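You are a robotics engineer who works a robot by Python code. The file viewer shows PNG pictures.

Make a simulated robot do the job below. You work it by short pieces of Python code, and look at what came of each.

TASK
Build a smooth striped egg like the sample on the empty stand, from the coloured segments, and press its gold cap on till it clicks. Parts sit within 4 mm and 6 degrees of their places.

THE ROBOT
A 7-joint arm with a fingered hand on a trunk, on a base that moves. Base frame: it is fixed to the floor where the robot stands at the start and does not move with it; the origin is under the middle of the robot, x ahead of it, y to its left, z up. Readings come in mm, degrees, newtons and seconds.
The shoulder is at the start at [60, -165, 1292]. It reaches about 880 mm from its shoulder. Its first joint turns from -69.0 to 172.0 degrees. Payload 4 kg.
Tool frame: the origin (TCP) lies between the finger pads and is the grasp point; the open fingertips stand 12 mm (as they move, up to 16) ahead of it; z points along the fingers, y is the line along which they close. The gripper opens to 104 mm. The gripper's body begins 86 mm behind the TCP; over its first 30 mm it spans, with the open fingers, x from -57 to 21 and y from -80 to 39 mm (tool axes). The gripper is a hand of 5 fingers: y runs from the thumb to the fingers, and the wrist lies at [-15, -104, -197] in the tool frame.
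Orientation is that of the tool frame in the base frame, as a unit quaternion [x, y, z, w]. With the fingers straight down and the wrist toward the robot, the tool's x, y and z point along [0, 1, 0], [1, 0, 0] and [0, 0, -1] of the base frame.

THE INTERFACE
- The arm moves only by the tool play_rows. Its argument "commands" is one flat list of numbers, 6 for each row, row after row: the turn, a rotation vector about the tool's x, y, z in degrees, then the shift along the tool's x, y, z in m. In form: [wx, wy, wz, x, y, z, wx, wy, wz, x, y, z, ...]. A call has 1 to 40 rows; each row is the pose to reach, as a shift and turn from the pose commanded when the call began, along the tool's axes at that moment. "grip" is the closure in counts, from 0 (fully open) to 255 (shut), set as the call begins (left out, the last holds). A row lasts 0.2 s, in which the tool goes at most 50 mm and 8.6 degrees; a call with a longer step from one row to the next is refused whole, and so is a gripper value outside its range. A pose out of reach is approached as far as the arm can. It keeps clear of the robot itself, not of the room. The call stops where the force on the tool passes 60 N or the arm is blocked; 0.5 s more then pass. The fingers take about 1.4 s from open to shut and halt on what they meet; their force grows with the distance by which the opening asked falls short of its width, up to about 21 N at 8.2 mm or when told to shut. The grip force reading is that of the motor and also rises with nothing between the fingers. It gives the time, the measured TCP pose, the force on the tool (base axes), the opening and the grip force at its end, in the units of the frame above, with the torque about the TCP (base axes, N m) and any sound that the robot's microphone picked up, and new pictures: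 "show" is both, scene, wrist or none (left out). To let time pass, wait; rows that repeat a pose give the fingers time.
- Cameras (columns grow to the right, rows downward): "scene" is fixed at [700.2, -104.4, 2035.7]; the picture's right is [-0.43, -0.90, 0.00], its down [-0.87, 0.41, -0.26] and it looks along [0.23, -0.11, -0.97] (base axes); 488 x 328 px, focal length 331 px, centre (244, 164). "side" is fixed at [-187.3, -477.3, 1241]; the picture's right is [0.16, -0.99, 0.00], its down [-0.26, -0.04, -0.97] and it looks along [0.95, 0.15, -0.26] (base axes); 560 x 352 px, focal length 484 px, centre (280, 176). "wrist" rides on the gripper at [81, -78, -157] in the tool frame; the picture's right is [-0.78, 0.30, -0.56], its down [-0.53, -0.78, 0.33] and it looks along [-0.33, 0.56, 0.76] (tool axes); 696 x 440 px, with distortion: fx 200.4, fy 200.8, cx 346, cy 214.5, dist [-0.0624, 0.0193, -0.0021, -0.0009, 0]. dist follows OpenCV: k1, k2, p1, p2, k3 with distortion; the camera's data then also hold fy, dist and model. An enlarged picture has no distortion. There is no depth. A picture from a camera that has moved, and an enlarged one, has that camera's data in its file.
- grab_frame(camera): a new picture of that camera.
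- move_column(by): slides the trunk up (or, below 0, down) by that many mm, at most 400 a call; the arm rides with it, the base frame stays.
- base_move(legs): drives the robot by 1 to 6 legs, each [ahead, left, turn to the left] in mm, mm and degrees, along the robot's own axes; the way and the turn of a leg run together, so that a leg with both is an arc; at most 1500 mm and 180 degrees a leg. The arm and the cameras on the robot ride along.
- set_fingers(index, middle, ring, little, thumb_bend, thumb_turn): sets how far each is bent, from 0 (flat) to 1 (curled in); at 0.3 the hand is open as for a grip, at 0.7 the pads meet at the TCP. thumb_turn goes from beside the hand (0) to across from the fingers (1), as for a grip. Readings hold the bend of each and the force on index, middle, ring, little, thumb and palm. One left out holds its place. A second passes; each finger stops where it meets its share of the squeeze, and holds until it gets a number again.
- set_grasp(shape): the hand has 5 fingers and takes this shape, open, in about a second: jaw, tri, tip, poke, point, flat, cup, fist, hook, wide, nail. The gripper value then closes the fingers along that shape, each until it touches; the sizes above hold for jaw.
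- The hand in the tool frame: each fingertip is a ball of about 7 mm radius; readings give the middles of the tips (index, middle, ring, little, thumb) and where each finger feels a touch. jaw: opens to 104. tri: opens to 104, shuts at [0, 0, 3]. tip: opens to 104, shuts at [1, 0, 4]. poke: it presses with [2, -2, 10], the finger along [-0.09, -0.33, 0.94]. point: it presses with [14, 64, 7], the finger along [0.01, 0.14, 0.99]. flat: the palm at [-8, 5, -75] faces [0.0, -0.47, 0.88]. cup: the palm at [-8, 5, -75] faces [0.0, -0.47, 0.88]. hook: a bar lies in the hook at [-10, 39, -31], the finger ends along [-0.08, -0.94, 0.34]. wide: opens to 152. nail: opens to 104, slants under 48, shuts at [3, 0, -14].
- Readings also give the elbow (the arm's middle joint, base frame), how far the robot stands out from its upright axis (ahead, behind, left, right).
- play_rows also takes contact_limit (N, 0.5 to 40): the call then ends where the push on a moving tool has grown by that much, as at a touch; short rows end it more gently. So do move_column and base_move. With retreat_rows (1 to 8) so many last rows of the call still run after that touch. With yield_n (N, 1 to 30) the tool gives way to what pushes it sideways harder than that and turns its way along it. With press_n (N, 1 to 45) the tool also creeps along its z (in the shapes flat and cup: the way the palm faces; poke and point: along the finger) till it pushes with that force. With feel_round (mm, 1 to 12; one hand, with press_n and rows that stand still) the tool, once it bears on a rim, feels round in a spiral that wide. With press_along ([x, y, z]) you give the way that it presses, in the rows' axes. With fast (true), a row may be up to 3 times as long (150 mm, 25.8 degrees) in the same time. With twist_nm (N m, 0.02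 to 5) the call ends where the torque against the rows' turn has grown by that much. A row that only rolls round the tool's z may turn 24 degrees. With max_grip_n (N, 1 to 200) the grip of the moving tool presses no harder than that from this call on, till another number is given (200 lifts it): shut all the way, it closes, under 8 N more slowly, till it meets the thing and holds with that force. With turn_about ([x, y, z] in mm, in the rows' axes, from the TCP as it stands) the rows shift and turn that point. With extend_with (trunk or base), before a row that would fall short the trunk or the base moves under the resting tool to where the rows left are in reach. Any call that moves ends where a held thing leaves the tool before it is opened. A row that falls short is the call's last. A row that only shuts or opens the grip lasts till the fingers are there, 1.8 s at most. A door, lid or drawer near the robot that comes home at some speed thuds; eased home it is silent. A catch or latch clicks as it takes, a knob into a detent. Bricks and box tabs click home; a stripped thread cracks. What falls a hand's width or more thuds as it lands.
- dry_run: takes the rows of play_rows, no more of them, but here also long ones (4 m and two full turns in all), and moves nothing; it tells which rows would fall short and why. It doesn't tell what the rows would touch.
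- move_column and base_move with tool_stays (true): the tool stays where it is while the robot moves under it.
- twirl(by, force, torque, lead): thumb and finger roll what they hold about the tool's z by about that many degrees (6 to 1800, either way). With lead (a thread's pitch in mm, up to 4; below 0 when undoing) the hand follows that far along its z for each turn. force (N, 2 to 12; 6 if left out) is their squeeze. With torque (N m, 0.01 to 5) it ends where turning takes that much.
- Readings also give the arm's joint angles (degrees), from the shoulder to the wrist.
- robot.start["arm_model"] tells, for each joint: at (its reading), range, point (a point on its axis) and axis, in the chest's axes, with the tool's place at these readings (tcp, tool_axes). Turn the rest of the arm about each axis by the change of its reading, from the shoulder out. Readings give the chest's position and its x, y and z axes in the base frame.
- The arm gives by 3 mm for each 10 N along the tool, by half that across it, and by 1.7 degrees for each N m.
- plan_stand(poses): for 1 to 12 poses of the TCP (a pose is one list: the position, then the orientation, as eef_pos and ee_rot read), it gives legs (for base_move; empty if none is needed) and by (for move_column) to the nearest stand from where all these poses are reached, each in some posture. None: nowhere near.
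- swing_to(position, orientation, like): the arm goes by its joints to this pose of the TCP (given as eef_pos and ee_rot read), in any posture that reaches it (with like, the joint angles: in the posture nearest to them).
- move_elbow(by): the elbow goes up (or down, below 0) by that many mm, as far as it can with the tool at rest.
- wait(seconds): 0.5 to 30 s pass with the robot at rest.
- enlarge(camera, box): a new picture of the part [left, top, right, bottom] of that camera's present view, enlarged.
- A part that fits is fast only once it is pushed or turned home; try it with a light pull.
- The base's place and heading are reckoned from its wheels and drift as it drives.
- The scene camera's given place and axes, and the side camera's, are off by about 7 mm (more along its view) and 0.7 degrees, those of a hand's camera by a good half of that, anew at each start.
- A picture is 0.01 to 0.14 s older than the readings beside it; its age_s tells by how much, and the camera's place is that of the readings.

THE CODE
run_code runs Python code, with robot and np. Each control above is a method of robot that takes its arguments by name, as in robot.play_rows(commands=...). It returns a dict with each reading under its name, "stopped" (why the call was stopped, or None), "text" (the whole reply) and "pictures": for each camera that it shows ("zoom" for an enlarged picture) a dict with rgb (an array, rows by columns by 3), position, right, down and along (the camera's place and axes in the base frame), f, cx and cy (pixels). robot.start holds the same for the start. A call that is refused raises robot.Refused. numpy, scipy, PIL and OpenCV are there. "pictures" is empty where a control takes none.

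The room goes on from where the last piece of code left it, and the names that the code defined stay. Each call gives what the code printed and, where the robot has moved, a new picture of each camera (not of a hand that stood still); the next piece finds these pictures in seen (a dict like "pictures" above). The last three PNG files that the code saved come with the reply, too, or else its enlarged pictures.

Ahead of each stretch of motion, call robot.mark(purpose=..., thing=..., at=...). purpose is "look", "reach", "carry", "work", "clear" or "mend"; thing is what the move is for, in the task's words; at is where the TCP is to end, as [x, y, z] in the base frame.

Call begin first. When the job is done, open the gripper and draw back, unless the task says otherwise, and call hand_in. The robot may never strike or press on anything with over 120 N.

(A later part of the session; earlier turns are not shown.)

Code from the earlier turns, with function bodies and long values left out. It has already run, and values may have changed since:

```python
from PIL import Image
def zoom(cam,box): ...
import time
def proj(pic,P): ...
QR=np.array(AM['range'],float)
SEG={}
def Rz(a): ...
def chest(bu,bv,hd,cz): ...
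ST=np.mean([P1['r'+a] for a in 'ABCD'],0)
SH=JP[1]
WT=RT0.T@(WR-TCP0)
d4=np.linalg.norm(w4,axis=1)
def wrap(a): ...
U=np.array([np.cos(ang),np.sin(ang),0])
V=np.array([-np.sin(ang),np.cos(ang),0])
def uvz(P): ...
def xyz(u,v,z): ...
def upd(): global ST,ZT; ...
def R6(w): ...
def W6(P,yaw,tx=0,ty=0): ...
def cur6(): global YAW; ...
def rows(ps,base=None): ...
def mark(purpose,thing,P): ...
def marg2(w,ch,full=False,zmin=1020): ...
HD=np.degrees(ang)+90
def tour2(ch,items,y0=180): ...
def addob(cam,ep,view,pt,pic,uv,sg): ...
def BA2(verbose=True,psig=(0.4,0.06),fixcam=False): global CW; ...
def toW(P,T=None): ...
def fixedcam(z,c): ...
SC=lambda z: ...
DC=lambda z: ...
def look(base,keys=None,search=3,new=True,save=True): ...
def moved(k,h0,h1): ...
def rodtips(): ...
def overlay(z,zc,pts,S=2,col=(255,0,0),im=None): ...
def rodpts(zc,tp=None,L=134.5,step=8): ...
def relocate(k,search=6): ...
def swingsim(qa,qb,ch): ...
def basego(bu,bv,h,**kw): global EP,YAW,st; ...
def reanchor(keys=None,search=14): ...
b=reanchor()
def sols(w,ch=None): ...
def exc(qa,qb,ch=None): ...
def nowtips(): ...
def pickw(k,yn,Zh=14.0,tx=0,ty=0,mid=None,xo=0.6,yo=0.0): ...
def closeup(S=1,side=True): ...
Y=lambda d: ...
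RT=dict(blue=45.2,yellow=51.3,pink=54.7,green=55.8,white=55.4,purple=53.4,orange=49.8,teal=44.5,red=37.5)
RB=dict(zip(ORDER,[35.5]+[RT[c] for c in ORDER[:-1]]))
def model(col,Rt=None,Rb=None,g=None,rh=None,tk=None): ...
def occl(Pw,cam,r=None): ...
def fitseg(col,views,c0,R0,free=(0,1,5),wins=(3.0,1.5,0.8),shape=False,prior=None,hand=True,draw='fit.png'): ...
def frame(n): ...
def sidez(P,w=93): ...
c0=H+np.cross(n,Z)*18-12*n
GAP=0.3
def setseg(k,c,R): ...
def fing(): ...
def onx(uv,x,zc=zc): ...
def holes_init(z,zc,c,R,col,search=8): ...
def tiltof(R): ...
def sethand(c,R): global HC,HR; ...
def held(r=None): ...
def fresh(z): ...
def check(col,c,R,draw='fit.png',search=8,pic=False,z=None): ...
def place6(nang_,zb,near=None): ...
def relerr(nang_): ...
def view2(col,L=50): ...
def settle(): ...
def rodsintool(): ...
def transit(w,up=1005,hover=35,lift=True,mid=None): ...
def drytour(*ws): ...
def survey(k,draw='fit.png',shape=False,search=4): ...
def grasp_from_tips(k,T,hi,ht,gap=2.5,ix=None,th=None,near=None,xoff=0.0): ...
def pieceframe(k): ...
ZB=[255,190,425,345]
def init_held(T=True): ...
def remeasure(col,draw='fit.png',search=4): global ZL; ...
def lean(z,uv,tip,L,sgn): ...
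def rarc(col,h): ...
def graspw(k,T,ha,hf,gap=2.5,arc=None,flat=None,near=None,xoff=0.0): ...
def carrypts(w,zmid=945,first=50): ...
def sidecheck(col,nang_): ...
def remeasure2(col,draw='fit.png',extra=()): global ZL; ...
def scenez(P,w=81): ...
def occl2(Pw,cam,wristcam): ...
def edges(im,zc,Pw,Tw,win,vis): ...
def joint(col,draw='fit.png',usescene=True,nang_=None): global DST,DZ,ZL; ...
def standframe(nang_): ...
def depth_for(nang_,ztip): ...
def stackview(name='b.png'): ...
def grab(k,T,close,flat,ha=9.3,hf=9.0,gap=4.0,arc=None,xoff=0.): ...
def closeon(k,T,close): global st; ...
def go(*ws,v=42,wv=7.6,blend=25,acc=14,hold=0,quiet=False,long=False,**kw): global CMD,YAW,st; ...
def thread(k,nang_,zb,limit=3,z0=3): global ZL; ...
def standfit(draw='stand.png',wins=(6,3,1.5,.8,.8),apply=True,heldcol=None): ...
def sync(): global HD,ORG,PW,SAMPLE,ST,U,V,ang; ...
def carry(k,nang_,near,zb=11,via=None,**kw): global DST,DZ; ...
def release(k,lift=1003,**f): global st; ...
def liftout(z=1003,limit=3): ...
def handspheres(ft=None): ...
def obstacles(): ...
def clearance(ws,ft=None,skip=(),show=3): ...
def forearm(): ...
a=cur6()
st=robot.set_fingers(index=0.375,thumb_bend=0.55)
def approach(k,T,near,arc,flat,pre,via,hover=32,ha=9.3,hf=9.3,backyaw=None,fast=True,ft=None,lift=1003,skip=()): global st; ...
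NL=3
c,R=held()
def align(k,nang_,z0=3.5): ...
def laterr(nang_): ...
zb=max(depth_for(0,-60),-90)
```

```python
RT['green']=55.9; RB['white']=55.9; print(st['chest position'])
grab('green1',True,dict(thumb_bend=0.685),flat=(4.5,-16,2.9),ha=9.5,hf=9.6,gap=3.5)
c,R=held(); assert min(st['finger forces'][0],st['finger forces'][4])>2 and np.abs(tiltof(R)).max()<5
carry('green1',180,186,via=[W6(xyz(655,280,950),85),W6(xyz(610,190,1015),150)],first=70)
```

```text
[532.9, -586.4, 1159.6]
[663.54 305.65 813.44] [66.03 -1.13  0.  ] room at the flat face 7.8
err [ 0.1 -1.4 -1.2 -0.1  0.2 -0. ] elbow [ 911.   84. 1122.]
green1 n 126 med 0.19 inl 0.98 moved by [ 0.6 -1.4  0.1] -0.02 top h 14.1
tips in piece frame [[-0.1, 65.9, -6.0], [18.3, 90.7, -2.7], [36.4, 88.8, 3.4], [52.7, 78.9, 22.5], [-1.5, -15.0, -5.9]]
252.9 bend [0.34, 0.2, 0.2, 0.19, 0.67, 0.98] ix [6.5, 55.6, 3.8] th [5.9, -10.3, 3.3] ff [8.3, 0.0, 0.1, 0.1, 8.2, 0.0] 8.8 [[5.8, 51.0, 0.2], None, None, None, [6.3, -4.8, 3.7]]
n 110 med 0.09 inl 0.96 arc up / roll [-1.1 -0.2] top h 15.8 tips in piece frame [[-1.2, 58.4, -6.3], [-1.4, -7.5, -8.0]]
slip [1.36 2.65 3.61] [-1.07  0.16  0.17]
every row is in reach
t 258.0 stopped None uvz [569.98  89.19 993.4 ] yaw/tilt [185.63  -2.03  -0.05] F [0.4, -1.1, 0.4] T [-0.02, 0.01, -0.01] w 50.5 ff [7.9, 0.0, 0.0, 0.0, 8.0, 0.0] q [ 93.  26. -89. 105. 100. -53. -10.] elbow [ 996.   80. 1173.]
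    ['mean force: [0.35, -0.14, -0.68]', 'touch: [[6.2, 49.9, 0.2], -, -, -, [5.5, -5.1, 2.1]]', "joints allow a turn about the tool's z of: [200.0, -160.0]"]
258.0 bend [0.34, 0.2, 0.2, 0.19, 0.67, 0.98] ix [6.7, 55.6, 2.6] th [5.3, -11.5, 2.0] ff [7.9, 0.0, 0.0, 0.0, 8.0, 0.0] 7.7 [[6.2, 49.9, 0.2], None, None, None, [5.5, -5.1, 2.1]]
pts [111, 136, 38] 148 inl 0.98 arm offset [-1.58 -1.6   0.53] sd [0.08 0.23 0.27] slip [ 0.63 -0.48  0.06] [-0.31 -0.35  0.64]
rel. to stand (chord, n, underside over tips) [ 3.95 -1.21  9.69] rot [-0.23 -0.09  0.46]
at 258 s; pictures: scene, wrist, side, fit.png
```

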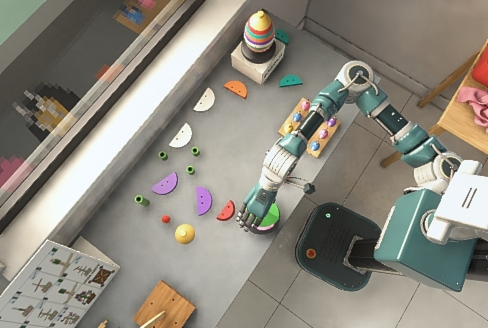

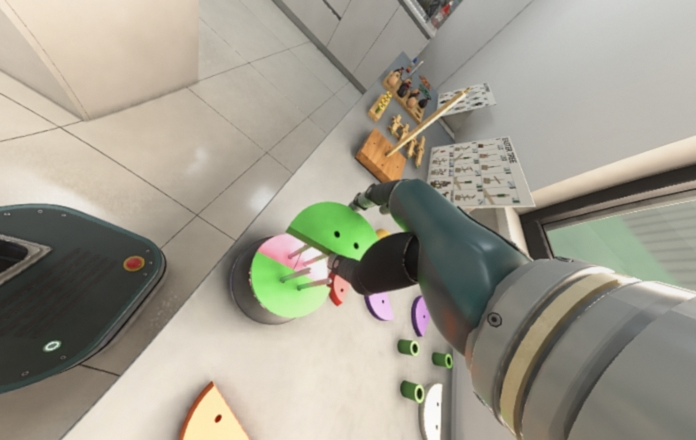

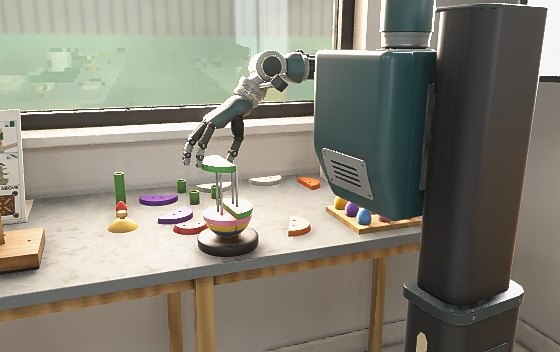

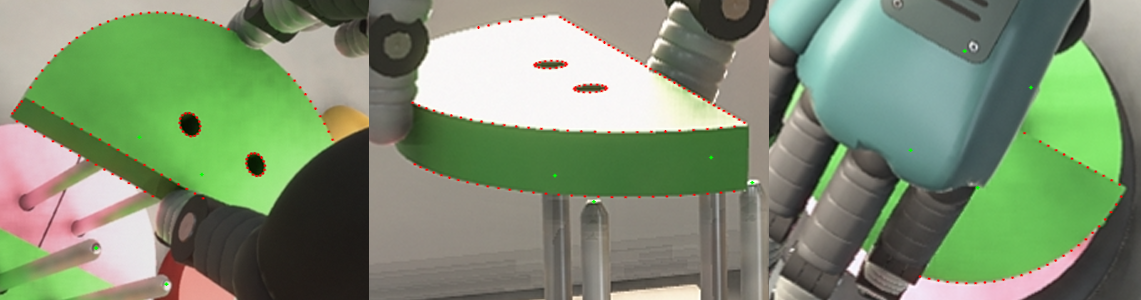

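```python
import inspect
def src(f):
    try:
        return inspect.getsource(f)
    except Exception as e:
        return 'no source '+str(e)
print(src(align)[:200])
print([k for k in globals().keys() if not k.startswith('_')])
print(cur6(), NL, ST, ZT)
```

```text
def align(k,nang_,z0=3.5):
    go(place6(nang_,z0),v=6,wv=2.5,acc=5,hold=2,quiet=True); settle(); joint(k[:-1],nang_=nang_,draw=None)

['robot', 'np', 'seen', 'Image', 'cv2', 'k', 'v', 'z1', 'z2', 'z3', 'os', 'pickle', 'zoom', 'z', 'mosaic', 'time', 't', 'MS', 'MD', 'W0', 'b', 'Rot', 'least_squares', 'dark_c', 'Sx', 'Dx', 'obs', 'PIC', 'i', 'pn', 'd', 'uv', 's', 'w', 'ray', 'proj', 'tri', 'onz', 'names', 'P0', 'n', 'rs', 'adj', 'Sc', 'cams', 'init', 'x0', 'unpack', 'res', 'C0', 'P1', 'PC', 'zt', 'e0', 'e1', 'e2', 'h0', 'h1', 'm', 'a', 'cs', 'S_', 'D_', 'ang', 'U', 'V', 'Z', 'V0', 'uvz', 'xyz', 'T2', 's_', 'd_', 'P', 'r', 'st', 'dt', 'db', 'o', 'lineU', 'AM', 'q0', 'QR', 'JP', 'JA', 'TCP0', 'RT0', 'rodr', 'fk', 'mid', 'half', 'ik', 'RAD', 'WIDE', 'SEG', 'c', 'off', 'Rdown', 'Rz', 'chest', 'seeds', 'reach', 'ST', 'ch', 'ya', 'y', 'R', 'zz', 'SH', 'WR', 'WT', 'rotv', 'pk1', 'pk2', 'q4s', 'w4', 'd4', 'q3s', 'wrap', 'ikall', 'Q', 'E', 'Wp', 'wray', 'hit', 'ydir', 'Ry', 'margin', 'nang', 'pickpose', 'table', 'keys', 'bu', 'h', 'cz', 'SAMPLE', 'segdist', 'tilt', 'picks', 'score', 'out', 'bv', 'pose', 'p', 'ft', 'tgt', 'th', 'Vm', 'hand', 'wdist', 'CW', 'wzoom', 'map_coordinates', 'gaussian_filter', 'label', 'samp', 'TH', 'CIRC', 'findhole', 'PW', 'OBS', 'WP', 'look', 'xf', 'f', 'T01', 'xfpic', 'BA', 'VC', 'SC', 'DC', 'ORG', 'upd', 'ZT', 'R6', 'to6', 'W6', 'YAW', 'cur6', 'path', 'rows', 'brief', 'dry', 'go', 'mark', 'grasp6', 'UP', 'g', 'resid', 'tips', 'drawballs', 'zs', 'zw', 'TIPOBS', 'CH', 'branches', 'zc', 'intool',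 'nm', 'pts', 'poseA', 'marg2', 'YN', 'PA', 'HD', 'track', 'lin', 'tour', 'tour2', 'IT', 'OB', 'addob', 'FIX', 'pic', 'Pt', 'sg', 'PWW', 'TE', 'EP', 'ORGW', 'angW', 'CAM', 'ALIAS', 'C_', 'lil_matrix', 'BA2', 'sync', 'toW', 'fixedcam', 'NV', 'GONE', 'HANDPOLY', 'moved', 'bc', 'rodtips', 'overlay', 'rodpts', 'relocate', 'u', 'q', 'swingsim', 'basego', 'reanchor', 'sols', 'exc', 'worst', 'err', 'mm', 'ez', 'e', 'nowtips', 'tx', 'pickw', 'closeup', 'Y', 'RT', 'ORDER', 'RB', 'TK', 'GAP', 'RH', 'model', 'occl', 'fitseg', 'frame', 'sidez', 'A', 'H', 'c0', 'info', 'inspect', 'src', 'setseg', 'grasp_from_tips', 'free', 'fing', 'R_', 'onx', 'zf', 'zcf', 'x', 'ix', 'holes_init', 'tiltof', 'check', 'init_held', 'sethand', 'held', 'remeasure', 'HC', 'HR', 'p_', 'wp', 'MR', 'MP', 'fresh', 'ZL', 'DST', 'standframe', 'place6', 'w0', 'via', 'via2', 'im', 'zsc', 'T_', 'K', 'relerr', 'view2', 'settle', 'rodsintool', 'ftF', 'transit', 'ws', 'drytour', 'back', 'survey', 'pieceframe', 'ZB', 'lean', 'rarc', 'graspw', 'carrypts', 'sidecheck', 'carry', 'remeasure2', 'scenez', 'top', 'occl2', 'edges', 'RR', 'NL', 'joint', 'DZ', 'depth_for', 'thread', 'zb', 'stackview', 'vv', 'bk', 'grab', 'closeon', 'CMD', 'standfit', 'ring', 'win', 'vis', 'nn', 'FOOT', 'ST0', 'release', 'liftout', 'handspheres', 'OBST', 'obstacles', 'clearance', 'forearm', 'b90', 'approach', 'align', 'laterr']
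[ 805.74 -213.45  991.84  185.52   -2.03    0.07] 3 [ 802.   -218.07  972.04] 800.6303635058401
at 258 s; pictures: none, as the robot has not moved
```

```python
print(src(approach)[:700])
mark('carry','green segment',place6(180,-30))
align('green1',180); print(laterr(180), depth_for(180,-45))
```

```text
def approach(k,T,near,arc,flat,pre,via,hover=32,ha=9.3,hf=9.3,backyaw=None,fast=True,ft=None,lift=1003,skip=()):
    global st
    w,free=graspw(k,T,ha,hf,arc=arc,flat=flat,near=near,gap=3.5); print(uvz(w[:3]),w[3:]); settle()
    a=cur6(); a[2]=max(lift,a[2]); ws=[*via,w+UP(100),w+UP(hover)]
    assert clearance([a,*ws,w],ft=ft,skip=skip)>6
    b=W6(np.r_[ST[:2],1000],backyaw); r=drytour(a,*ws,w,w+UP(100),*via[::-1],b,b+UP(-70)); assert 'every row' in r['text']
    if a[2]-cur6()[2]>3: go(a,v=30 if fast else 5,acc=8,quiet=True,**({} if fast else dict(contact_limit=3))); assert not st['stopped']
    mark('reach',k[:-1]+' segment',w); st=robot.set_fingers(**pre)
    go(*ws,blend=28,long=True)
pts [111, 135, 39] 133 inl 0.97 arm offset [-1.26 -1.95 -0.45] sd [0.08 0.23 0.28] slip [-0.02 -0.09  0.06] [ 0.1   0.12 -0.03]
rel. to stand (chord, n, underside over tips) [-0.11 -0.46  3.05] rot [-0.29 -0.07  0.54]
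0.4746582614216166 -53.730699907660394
at 259 s; pictures: scene, wrist, side, 629_zoom.png, 630_zoom.png, 631_zoom.png
```

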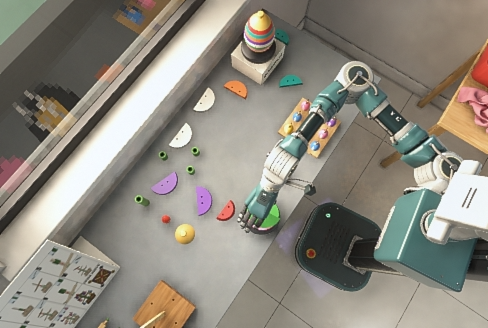

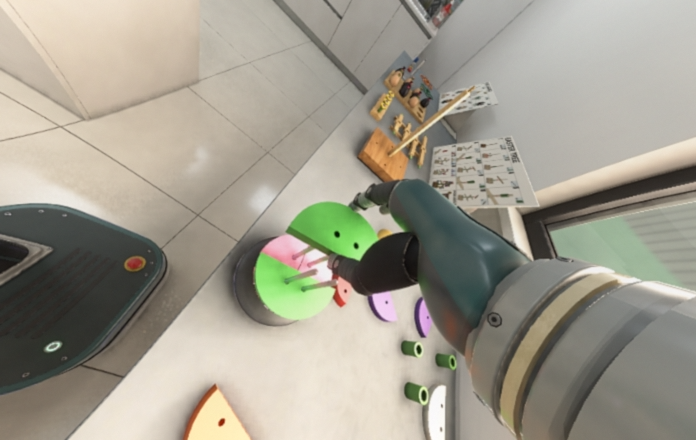

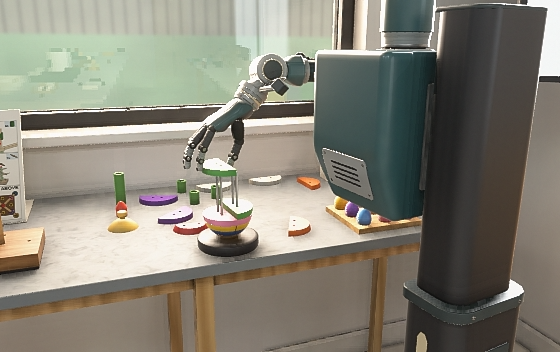

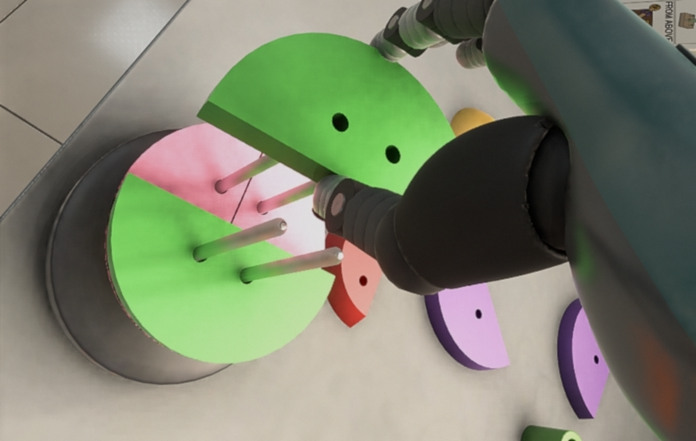

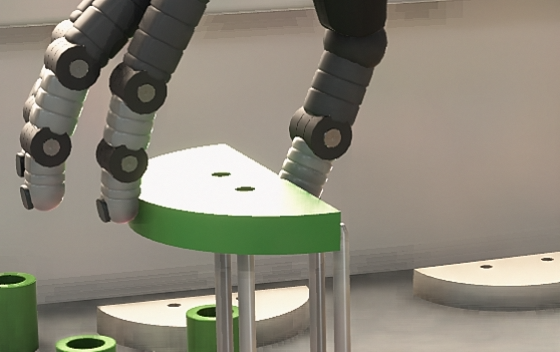

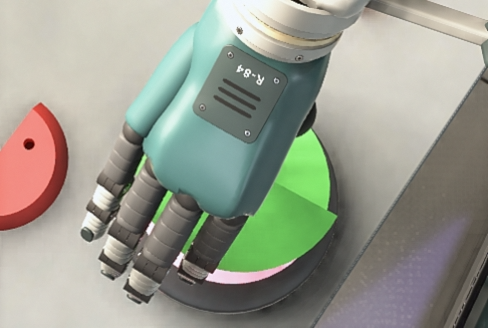

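```python
zb=depth_for(180,-45); thread('green1',180,zb,limit=2.5,z0=2)
```

```text
t 261.2 stopped stopped in row 9: the force on the tool changed by as much as was asked; the commanded pose now lies on the row's line, as far along as the tool got uvz [566.55  86.42 953.7 ] yaw/tilt [184.8   -2.26  -0.46] F [-0.5, 0.3, -0.3] T [-0.01, 0.02, 0.03] w 50.5 ff [7.8, 0.0, 0.0, 0.1, 9.5, 0.0] q [ 90.  26. -92. 106.  94. -49.  -9.] elbow [ 997.   71. 1156.]
    ['touch: [[5.9, 50.1, -0.1], -, -, -, [5.2, -5.7, 3.3]]', "joints allow a turn about the tool's z of: [170.0, -160.0]", "stopped in row 9: the force on the tool changed by as much as was asked; the commanded pose now lies on the row's line, as far along as the tool got"]
261.2 bend [0.34, 0.2, 0.2, 0.19, 0.67, 0.98] ix [6.7, 52.9, 2.8] th [5.3, -11.5, 2.0] ff [7.8, 0.0, 0.0, 0.1, 9.5, 0.0] 8.8 [[5.9, 50.1, -0.1], None, None, None, [5.2, -5.7, 3.3]]
rel. to stand (chord, n, underside over tips) [  0.29   1.3  -29.92] rot [ 0.   -0.31 -0.26]
rod tips in tool [[-7.0, 15.0, -20.0], [17.0, 14.0, -20.0], [-8.0, -21.0, -22.0], [16.0, -22.0, -22.0]]
at 261 s; pictures: scene, wrist, side, b.png
```

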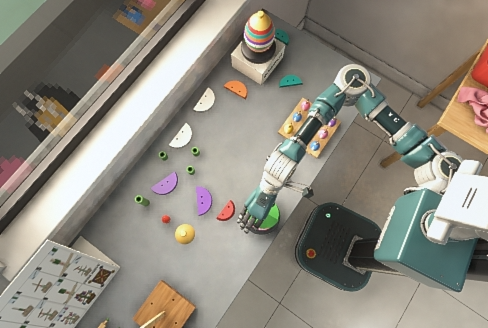

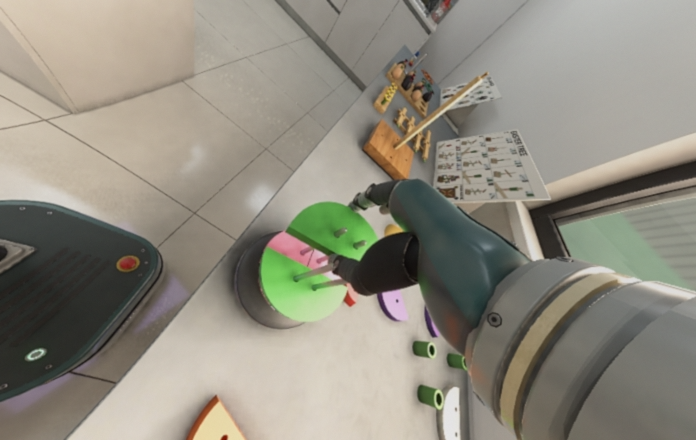

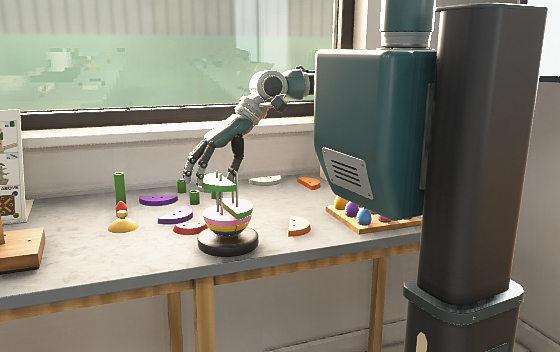

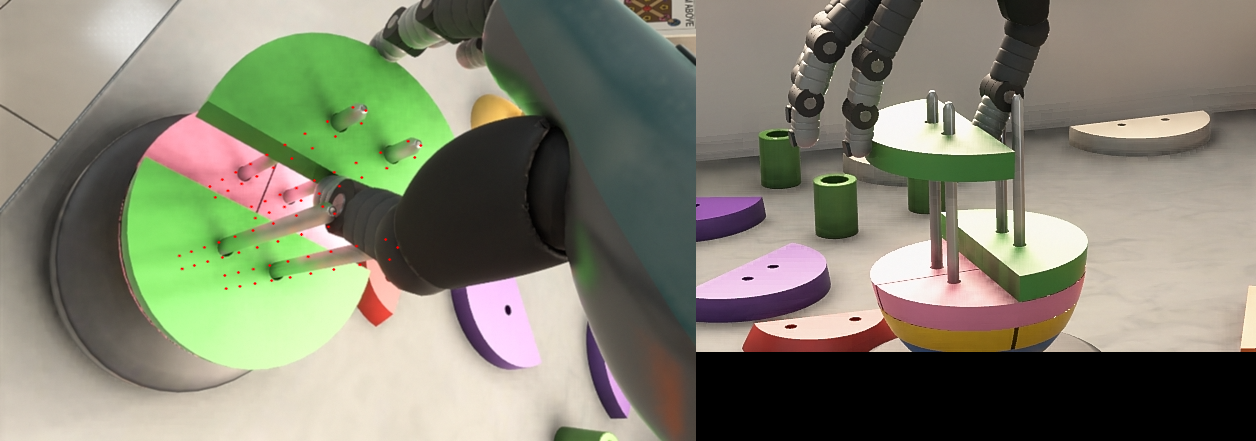

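```python
release('green1',index=0.25,thumb_bend=0.64)
s_=robot.start['pictures']
Image.fromarray(zoom('wrist',ZB)['rgb']).save('a.png')
```

```text
262.3 bend [0.25, 0.2, 0.2, 0.19, 0.63, 0.98] ix [7.3, 65.9, -0.3] th [3.9, -17.0, 2.5] ff [0.1, 0.0, 0.0, 0.0, 0.1, 0.0] 0.2 None
[] [-0.2, 0.0, 0.4]
at 262 s; pictures: scene, wrist, side, b.png, a.png
```

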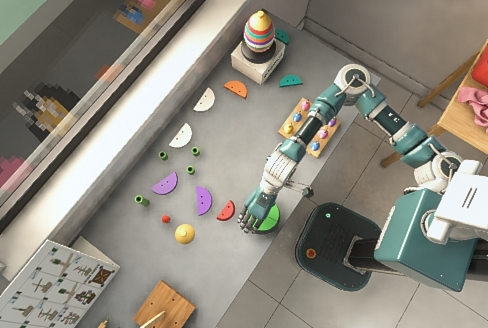

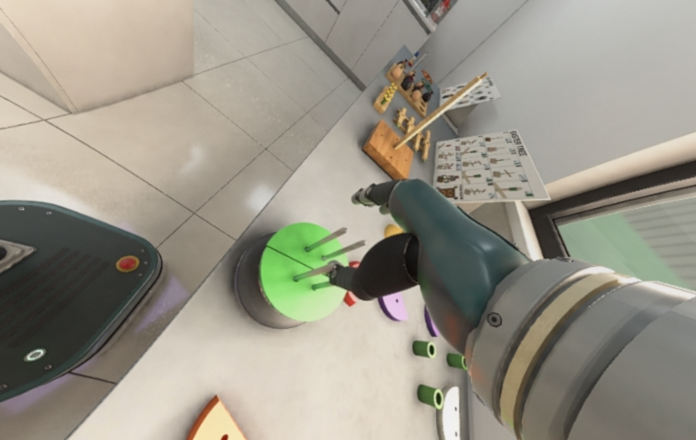

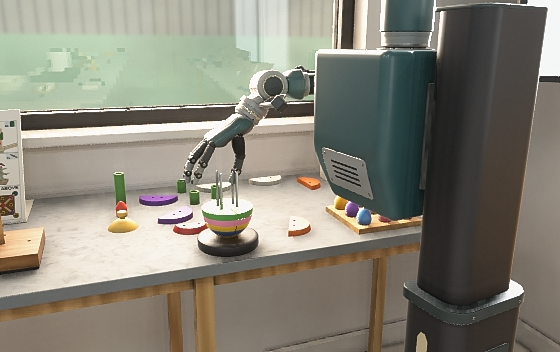

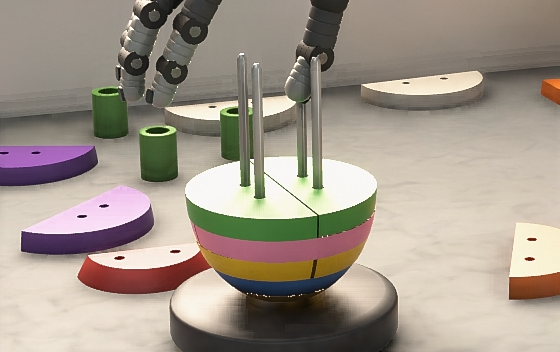

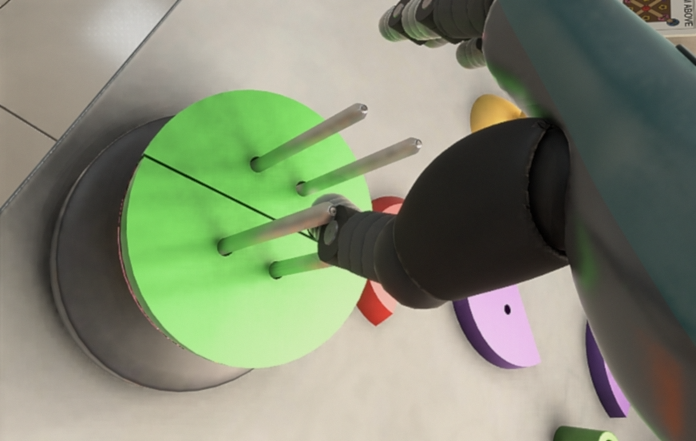

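```python
NL=4
print(uvz(st['chest position']),st['trunk travel left (down, up)'],st['stands out'],np.round(st['chest axes'],3))
def pk(k,yaw):
    g=SEG[k]; P=g['c']+g['n']*14; P[2]=ZT+12
    y0=np.degrees(np.arctan2(g['n']@V,g['n']@U)); y=yaw+((y0-yaw+90)%180-90)
    return W6(P,y)
def sp(yaw): return W6(np.r_[ST[:2],935],yaw)
ITEMS={'w1':pk('white1',91),'w2':pk('white2',95),'s96':sp(96),'s276':sp(276),'s6':sp(6),'s366':sp(366),'p1F':pk('purple1',132),'p1T':pk('purple1',312),'p2F':pk('purple2',71),'p2T':pk('purple2',251),'o1F':pk('orange1',155),'o1T':pk('orange1',335),'o2T':pk('orange2',3),'o2T+':pk('orange2',363),'t1T':pk('teal1',44),'t1F':pk('teal1',224),'r1T':pk('red1',269),'r1F':pk('red1',89),'cap':W6(xyz(364,277,830),180),'t2':pk('teal2',181),'r2':pk('red2',169)}
print(' '*22,' '.join('%4s'%k for k in ITEMS))
t_=time.time()
for bu,bv,h,cz in [(756,-336,8,1160),(756,-336,8,1220),(756,-260,8,1160),(756,-260,8,1230),(700,-250,8,1160),(700,-250,8,1230),(700,-250,20,1160),(700,-250,20,1230),(640,-250,15,1160),(640,-250,15,1230),(640,-250,0,1230),(700,-250,30,1230)]:
    o=tour2(chest(bu,bv,HD+h,cz),ITEMS,186); print('%22s'%str((bu,bv,h,cz)),' '.join('%4d'%x for x in o))
print(time.time()-t_)
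```

```text
[ 759.3  -332.44 1158.7 ] [-655.0, 255.0] [508.0, 240.0, 240.0, 356.0] [[ 0.79  0.61 -0.  ]
 [-0.61  0.79  0.  ]
 [ 0.    0.    1.  ]]
                         w1   w2  s96 s276   s6 s366  p1F  p1T  p2F  p2T  o1F  o1T  o2T o2T+  t1T  t1F  r1T  r1F  cap   t2   r2
  (756, -336, 8, 1160)   -1   -1   25   11    2   -1   20   -1   -1   -1   22    1   -1   -1   22   -1   -1   18   -1   -1   15
  (756, -336, 8, 1220)   -1   -1   25   14    0   -1   17   -1   -1   -1   22    3   -1   -1   22   -1   -1   18   -1   -1   11
  (756, -260, 8, 1160)    9   25   15   18   -1    1   23   -1   -1   -1    7    5   15   -1    7    3    5   15   -1   -1    6
  (756, -260, 8, 1230)   -1   19   15   22   -1    2   23   -1   -1   -1    7    9   11   -1    7    8   -1   17   -1   -1    6
  (700, -250, 8, 1160)   17   18    5   19    0    3   15   -1   -1   -1    4    5   13   -1    5    0   12    8   15   -1    5
  (700, -250, 8, 1230)   18   18    5   18   -1    7   19   -1   -1   -1    4   10   12   -1    4    4   16   15   12   -1    4
 (700, -250, 20, 1160)   12   11   -1   12    0    5   13   -1   12   -1   -1    5    6   -1    0   -1   13    9   15   -1    0
 (700, -250, 20, 1230)   11   11   -1   11   -1    9   12   -1   11   -1    0    9    6   -1   -1    5   13    8   15   -1    0
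 (640, -250, 15, 1160)    9    9   -1    9   -1    6    9   -1    9   -1    2    3    6   -1    2   -1   11    6   11   -1    3
 (640, -250, 15, 1230)    9    9   -1    9   -1    9   10   -1    9   -1    2    8    5   -1    1   -1   11    5   11   -1   -1
  (640, -250, 0, 1230)   10    4    2   18   -1    5   12   -1   -1   -1    9    8    4   -1    9   -1   16    8   12   -1    9
 (700, -250, 30, 1230)    6    5   -1    6   -1    6    7   -1    5   -1   -1    5    1   -1   -1    2    7    3    8   -1   -1
10.738611221313477
at 262 s; pictures: none, as the robot has not moved
```

```python
print(SH,d4.max(),d4.min(),QR.tolist())
I2={k:ITEMS[k] for k in ['w1','w2','s96','s276','p1F','p2F','s6','s366']}
res_=[];t_=time.time()
for bu in (660,700,740,780):
  for bv in (-250,-225):
    for h in (0,10,20,30):
      for cz in (1130,1280):
        ch=chest(bu,bv,HD+h,cz); m=[marg2(w,ch) for w in I2.values()]
        res_.append((min(min(m[:6]),max(m[6:])),bu,bv,h,cz,np.round(m).astype(int).tolist()))
res_.sort(key=lambda x:-x[0])
for r in res_[:14]: print(r)
print(time.time()-t_)
```

```text
[  59.2 -160.6    0.5] 659.867083844482 242.78162299335233 [[-66.0, 170.0], [-23.0, 147.0], [-147.0, 147.0], [2.0, 144.0], [-164.0, 164.0], [-115.0, 115.0], [-172.0, 172.0]]
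(np.float64(10.951715116811556), 780, -225, 30, 1130, [53, 62, 11, 32, 48, 23, 12, 12])
(np.float64(8.664271713778476), 740, -225, 20, 1130, [49, 56, 9, 31, 49, 18, 11, 11])
(np.float64(7.311172217577223), 780, -250, 30, 1130, [45, 54, 12, 32, 53, 7, 10, 10])
(np.float64(6.3757991935034966), 700, -250, 30, 1280, [35, 35, 6, 38, 56, 13, 18, 18])
(np.float64(5.372342246006156), 660, -250, 20, 1280, [27, 24, 5, 38, 56, 7, 16, 16])
(np.float64(5.138984587106393), 740, -250, 30, 1130, [51, 55, 5, 32, 46, 29, 12, 12])
(np.float64(5.019619394621145), 740, -225, 30, 1280, [40, 45, 11, 40, 56, 5, 20, 20])
(np.float64(4.826544213899979), 700, -225, 30, 1280, [44, 45, 5, 34, 52, 26, 22, 22])
(np.float64(3.573891836493317), 700, -250, 20, 1130, [45, 48, 4, 30, 48, 24, 10, 10])
(np.float64(3.558797409297142), 740, -225, 30, 1130, [53, 63, 4, 33, 42, 36, 15, 15])
(np.float64(3.418510516561014), 660, -225, 20, 1280, [39, 36, 3, 35, 53, 23, 19, 19])
(np.float64(1.559852193465474), 700, -225, 20, 1130, [54, 56, 2, 32, 43, 28, 14, 14])
(np.float64(0.8700893594501622), 660, -250, 30, 1280, [39, 33, 1, 33, 52, 28, 20, 20])
(-1, 660, -250, 0, 1130, [23, 23, 7, 28, 36, -1, 4, 4])
1.6265504360198975
at 262 s; pictures: none, as the robot has not moved
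```

```python
def drybase(cand,*ws,n=400):
    bu,bv,h,cz=cand; c1,R1=chest(bu,bv,HD+h,cz); c0=np.array(st['chest position']); h0=st['robot x, y, heading'][2]; dh=wrap(h0-HD-h)
    o=[np.r_[c0+Rz(dh)@(w[:3]-c1),w[3]+dh,w[4:]] for w in ws]
    r=robot.dry_run(commands=rows(np.array(o))); t=r['text'].split('fingertips')[0].strip(); return t[:n].replace('\n',' / ')
hi=lambda w,z=1003:np.r_[w[:2],z,w[3:]]
def trip(pick,yaw,start=186):
    P=ITEMS[pick]; s=sp(yaw); a=hi(sp(start)); m1=(a+hi(P))/2; m2=(hi(P)+hi(s))/2
    return [a,m1,hi(P,900),P,hi(P,900),m2,hi(s),s]
for cand in [(780,-245,28,1160),(745,-245,20,1160),(720,-250,22,1230)]:
    print(cand)
    for pick,yaw,s0 in [('w1',96,186),('w2',276,186),('p2F',186,186),('p2F',6,186),('p1F',366,186),('p1F',6,186),('o1F',276,186),('o2T',96,186)]:
        print('  ',pick,yaw,drybase(cand,*trip(pick,yaw,s0),n=260))
```

```text
(780, -245, 28, 1160)
   w1 96 every row is in reach
   w2 276 would fall short: row 7, 8 (row 7: joint 3, 7 at its end (1 is at the shoulder); short by 75.0 mm and 79.0 degrees; another posture of the arm reaches the last pose; with extend_with the robot looks for a place from which the rows are in reach)
   p2F 186 would fall short: row 4 (row 4: the arm is stretched; short by 18.0 mm and 0.0 degrees; another posture of the arm reaches the last pose; with extend_with the robot looks for a place from which the rows are in reach)
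   p2F 6 would fall short: row 4 (row 4: the arm is stretched; short by 18.0 mm and 0.0 degrees; another posture of the arm reaches the last pose; with extend_with the robot looks for a place from which the rows are in reach)
   p1F 366 every row is in reach
   p1F 6 every row is in reach
   o1F 276 would fall short: row 3, 4, 5, 6 (row 3: joint 4 at its end (1 is at the shoulder); short by 98.0 mm and 11.0 degrees; another posture of the arm reaches the last pose; with extend_with the robot looks for a place from which the rows are in reach)
   o2T 96 every row is in reach
(745, -245, 20, 1160)
   w1 96 every row is in reach
   w2 276 would fall short: row 7, 8 (row 7: joint 3, 7 at its end (1 is at the shoulder); short by 66.0 mm and 70.0 degrees; another posture of the arm reaches the last pose; with extend_with the robot looks for a place from which the rows are in reach)
   p2F 186 would fall short: row 4 (row 4: the arm is stretched; short by 18.0 mm and 0.0 degrees; another posture of the arm reaches the last pose; with extend_with the robot looks for a place from which the rows are in reach)
   p2F 6 would fall short: row 4 (row 4: the arm is stretched; short by 18.0 mm and 0.0 degrees; another posture of the arm reaches the last pose; with extend_with the robot looks for a place from which the rows are in reach)
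   p1F 366 every row is in reach
   p1F 6 every row is in reach
   o1F 276 every row is in reach
   o2T 96 every row is in reach
(720, -250, 22, 1230)
   w1 96 every row is in reach
   w2 276 would fall short: row 7, 8 (row 7: joint 3, 7 at its end (1 is at the shoulder); short by 83.0 mm and 87.0 degrees; another posture of the arm reaches the last pose; with extend_with the robot looks for a place from which the rows are in reach)
   p2F 186 would fall short: row 4 (row 4: the arm is stretched; short by 18.0 mm and 0.0 degrees; another posture of the arm reaches the last pose; with extend_with the robot looks for a place from which the rows are in reach)
   p2F 6 would fall short: row 4, 8 (row 4: the arm is stretched; short by 18.0 mm and 0.0 degrees; another posture of the arm reaches the last pose; with extend_with the robot looks for a place from which the rows are in reach)
   p1F 366 every row is in reach
   p1F 6 would fall short: row 8 (row 8: the arm would meet the robot's body; short by 35.0 mm and 0.0 degrees; another posture of the arm reaches the last pose; with extend_with the robot looks for a place from which the rows are in reach)
   o1F 276 every row is in reach
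   o2T 96 every row is in reach
at 262 s; pictures: scene, wrist, side
```

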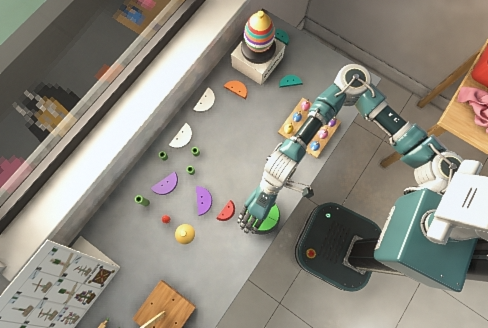

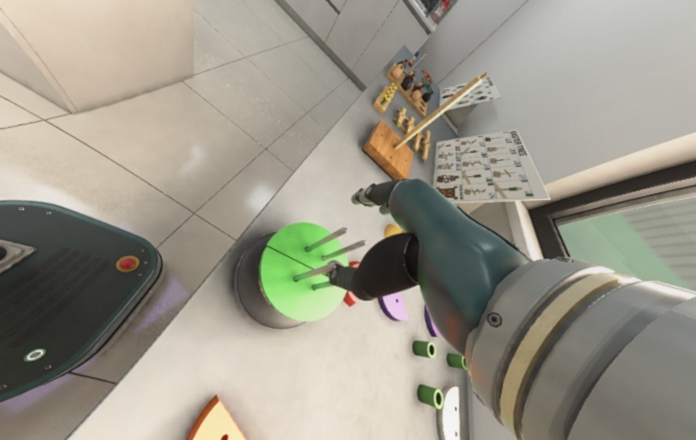

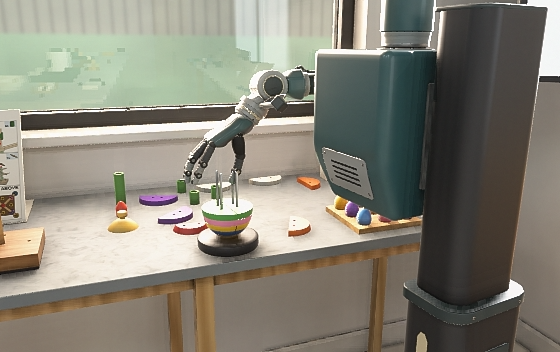

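```python
def wd(cand,w):
    c,Rc=chest(cand[0],cand[1],HD+cand[2],cand[3]); s=c+Rc@SH; return round(np.linalg.norm(w[:3]+R6(w)@WT-s)),uvz(s).round()
for cand in [(780,-245,28,1160),(745,-245,20,1160),(720,-250,22,1230),(745,-245,28,1160),(720,-245,25,1160),(720,-245,20,1130),(700,-245,20,1160),(745,-245,35,1160)]:
    print(cand,wd(cand,ITEMS['p2F']),wd(cand,sp(96))[0],wd(cand,hi(sp(96)))[0])
    for pick,yaw,s0 in [('w1',96,186),('p2F',186,186)]:
        print('  ',pick,yaw,drybase(cand,*trip(pick,yaw,s0),n=130))
cand=(745,-245,20,1160)
for pick in('w1','w2'):
  P=ITEMS[pick]
  for mids in ([(700,330,140),(620,180,220)],[(650,400,186),(600,250,276)],[(760,300,100),(660,150,186)],[(580,350,140),(520,200,220)]):
    ws=[hi(sp(186)),hi(P,900),P,hi(P,900)]+[W6(xyz(u,v,1000),y) for u,v,y in mids]+[hi(sp(276)),sp(276)]
    print(pick,mids,drybase(cand,*ws,n=130))
```

```text
(780, -245, 28, 1160) (664, array([ 894., -117., 1160.])) 313 314
   w1 96 every row is in reach
   p2F 186 would fall short: row 4 (row 4: the arm is stretched; short by 18.0 mm and 0.0 degrees; another posture of the arm reaches the las
(745, -245, 20, 1160) (664, array([ 876., -134., 1160.])) 302 303
   w1 96 every row is in reach
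   p2F 186 would fall short: row 4 (row 4: the arm is stretched; short by 18.0 mm and 0.0 degrees; another posture of the arm reaches the las
(720, -250, 22, 1230) (666, array([ 847., -135., 1230.])) 291 276
   w1 96 every row is in reach
   p2F 186 would fall short: row 4 (row 4: the arm is stretched; short by 18.0 mm and 0.0 degrees; another posture of the arm reaches the las
(745, -245, 28, 1160) (641, array([ 859., -117., 1160.])) 280 281
   w1 96 every row is in reach
   p2F 186 every row is in reach
(720, -245, 25, 1160) (634, array([ 841., -123., 1160.])) 265 267
   w1 96 every row is in reach
   p2F 186 every row is in reach
(720, -245, 20, 1130) (642, array([ 851., -134., 1130.])) 277 286
   w1 96 every row is in reach
   p2F 186 every row is in reach
(700, -245, 20, 1160) (636, array([ 831., -134., 1160.])) 261 263
   w1 96 every row is in reach
   p2F 186 every row is in reach
(745, -245, 35, 1160) (621, array([ 843., -104., 1160.])) 260 262
   w1 96 every row is in reach
   p2F 186 every row is in reach
w1 [(700, 330, 140), (620, 180, 220)] every row is in reach
w1 [(650, 400, 186), (600, 250, 276)] would fall short: row 6, 7, 8 (row 6: joint 3, 7 at its end (1 is at the shoulder); short by 35.0 mm and 58.0 degrees; another pos
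w1 [(760, 300, 100), (660, 150, 186)] would fall short: row 7, 8 (row 7: joint 3, 5, 7 at its end (1 is at the shoulder); short by 29.0 mm and 70.0 degrees; another pos
w1 [(580, 350, 140), (520, 200, 220)] every row is in reach
w2 [(700, 330, 140), (620, 180, 220)] every row is in reach
w2 [(650, 400, 186), (600, 250, 276)] would fall short: row 6, 7, 8 (row 6: joint 3, 7 at its end (1 is at the shoulder); short by 35.0 mm and 59.0 degrees; another pos
w2 [(760, 300, 100), (660, 150, 186)] would fall short: row 7, 8 (row 7: joint 3, 5, 7 at its end (1 is at the shoulder); short by 29.0 mm and 70.0 degrees; another pos
w2 [(580, 350, 140), (520, 200, 220)] every row is in reach
at 262 s; pictures: scene, wrist, side
```

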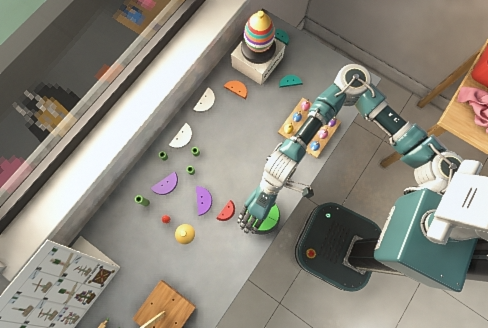

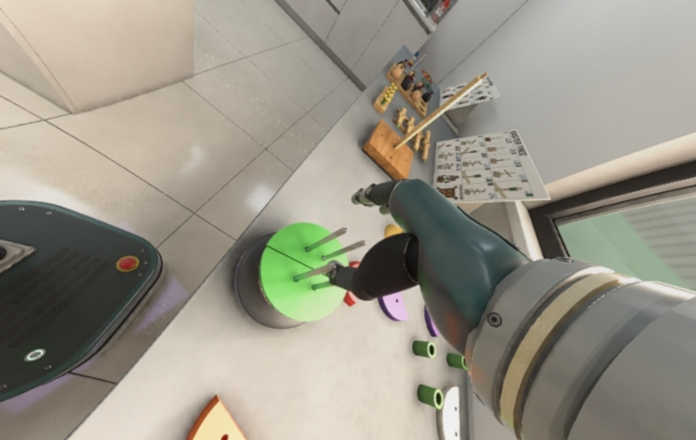

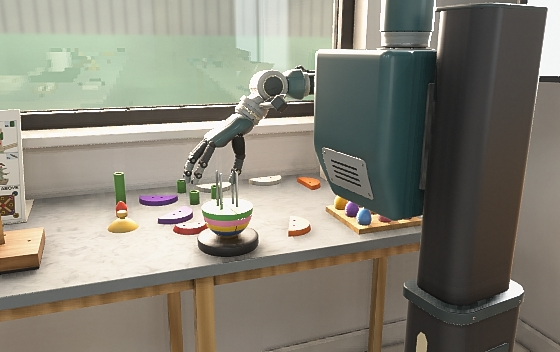

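```python
print('side cam',uvz(DC['position']).round(),'scene',uvz(SC['position']).round())
c0=np.array(st['chest position']); R0=Rz(st['robot x, y, heading'][2])
def boxpts(x0,x1,y0,y1,z0,z1,c=c0,R=R0):
    P=[]
    for t in np.linspace(0,1,12):
        for a in(0,1):
            for b in(0,1):
                P+=[[x0+(x1-x0)*t,(y0,y1)[a],(z0,z1)[b]],[(x0,x1)[a],y0+(y1-y0)*t,(z0,z1)[b]],[(x0,x1)[a],(y0,y1)[b],z0+(z1-z0)*t]]
    return c+np.array(P)@R.T
pa=robot.grab_frame(camera='scene')['pictures']['scene']; pb=robot.grab_frame(camera='side')['pictures']['side']
P=np.r_[boxpts(-40,130,-100,100,-160,90),boxpts(-240,240,-240,240,-1158,-900)]
a=overlay(pa,SC,P,S=2); b=overlay(pb,DC,P[proj(DC,P)[:,1]<400],S=2)
Image.fromarray(a).save('a.png'); Image.fromarray(b).save('b.png')
```

```text
Traceback (most recent call last):
  File "code115", line 1, in <module>
    print('side cam',uvz(DC['position']).round(),'scene',uvz(SC['position']).round())
                         ~~^^^^^^^^^^^^
TypeError: 'function' object is not subscriptable
at 262 s; pictures: none, as the robot has not moved
```

```python
pa=robot.grab_frame(camera='scene')['pictures']['scene']; pb=robot.grab_frame(camera='side')['pictures']['side']
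print('side cam',uvz(DC(pb)['position']).round(),'scene',uvz(SC(pa)['position']).round())
c0=np.array(st['chest position']); R0=Rz(st['robot x, y, heading'][2])
def boxpts(x0,x1,y0,y1,z0,z1,c=None,R=None):
    c=c0 if c is None else c; R=R0 if R is None else R
    P=[]
    for t in np.linspace(0,1,12):
        for a in(0,1):
            for b in(0,1):
                P+=[[x0+(x1-x0)*t,(y0,y1)[a],(z0,z1)[b]],[(x0,x1)[a],y0+(y1-y0)*t,(z0,z1)[b]],[(x0,x1)[a],(y0,y1)[b],z0+(z1-z0)*t]]
    return c+np.array(P)@R.T
P=np.r_[boxpts(-40,130,-100,100,-160,90),boxpts(-240,240,-240,240,-1158,-900)]
a=overlay(pa,SC(pa),P,S=2); b=overlay(pb,DC(pb),P[:144],S=2)
Image.fromarray(a).save('a.png'); Image.fromarray(b).save('b.png')
```

```text
side cam [ 324. -897. 1238.] scene [ 434.   62. 2036.]
at 262 s; pictures: a.png, b.png
```

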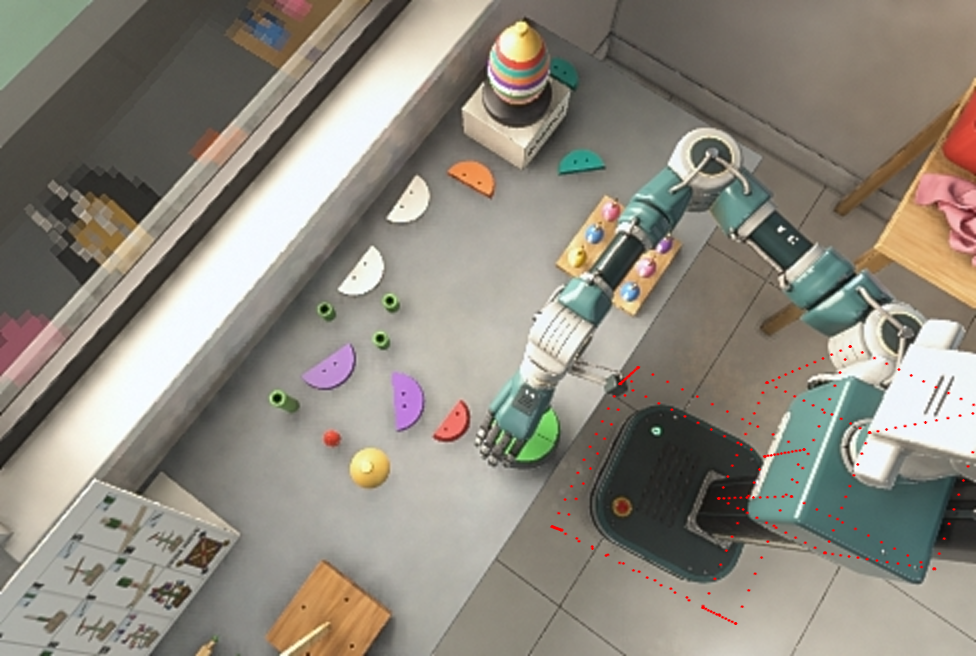

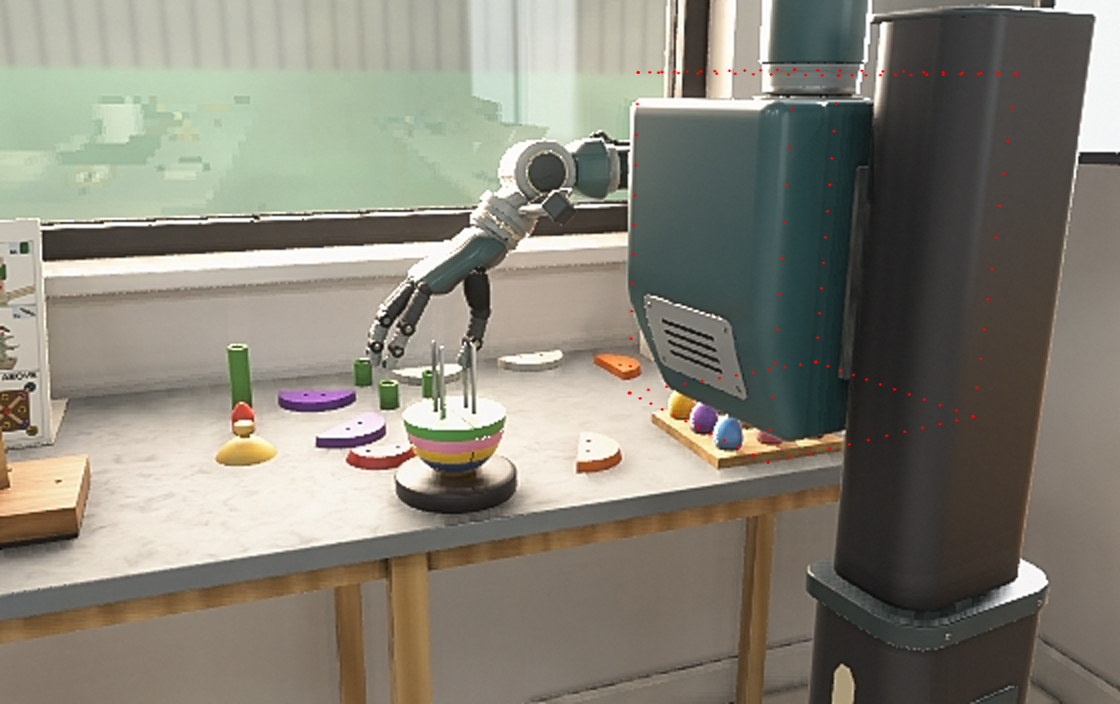

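```python
def line(v,z,u0=450,u1=1000): return np.array([xyz(u,v,z) for u in np.arange(u0,u1,10)])
za=zoom('scene',[140,50,260,170]); im=overlay(za,SC(za),line(600,ZT),S=2); im=overlay(za,SC(za),line(620,ZT),S=2,col=(0,0,255),im=im); im=overlay(za,SC(za),line(594,979),S=2,col=(0,255,0),im=im); Image.fromarray(im).save('a.png')
zb_=zoom('side',[180,110,320,200]); im=overlay(zb_,DC(zb_),line(600,ZT),S=2); im=overlay(zb_,DC(zb_),line(620,ZT),S=2,col=(0,0,255),im=im); im=overlay(zb_,DC(zb_),np.r_[line(594,979),line(594,949)],S=2,col=(0,255,0),im=im); Image.fromarray(im).save('b.png')
print(uvz(SEG['white1']['c']),uvz(SEG['white2']['c']),RT,RB,GAP)
```

```text
[644.93 534.53 814.63] [818.71 552.09 814.63] {'blue': 44.9, 'yellow': 51.3, 'pink': 54.7, 'green': 55.9, 'white': 55.4, 'purple': 53.4, 'orange': 49.8, 'teal': 44.5, 'red': 37.5} {'blue': 35.5, 'yellow': 44.9, 'pink': 51.3, 'green': 54.7, 'white': 55.9, 'purple': 55.4, 'orange': 53.4, 'teal': 49.8, 'red': 44.5} 0.3
at 262 s; pictures: a.png, b.png
```

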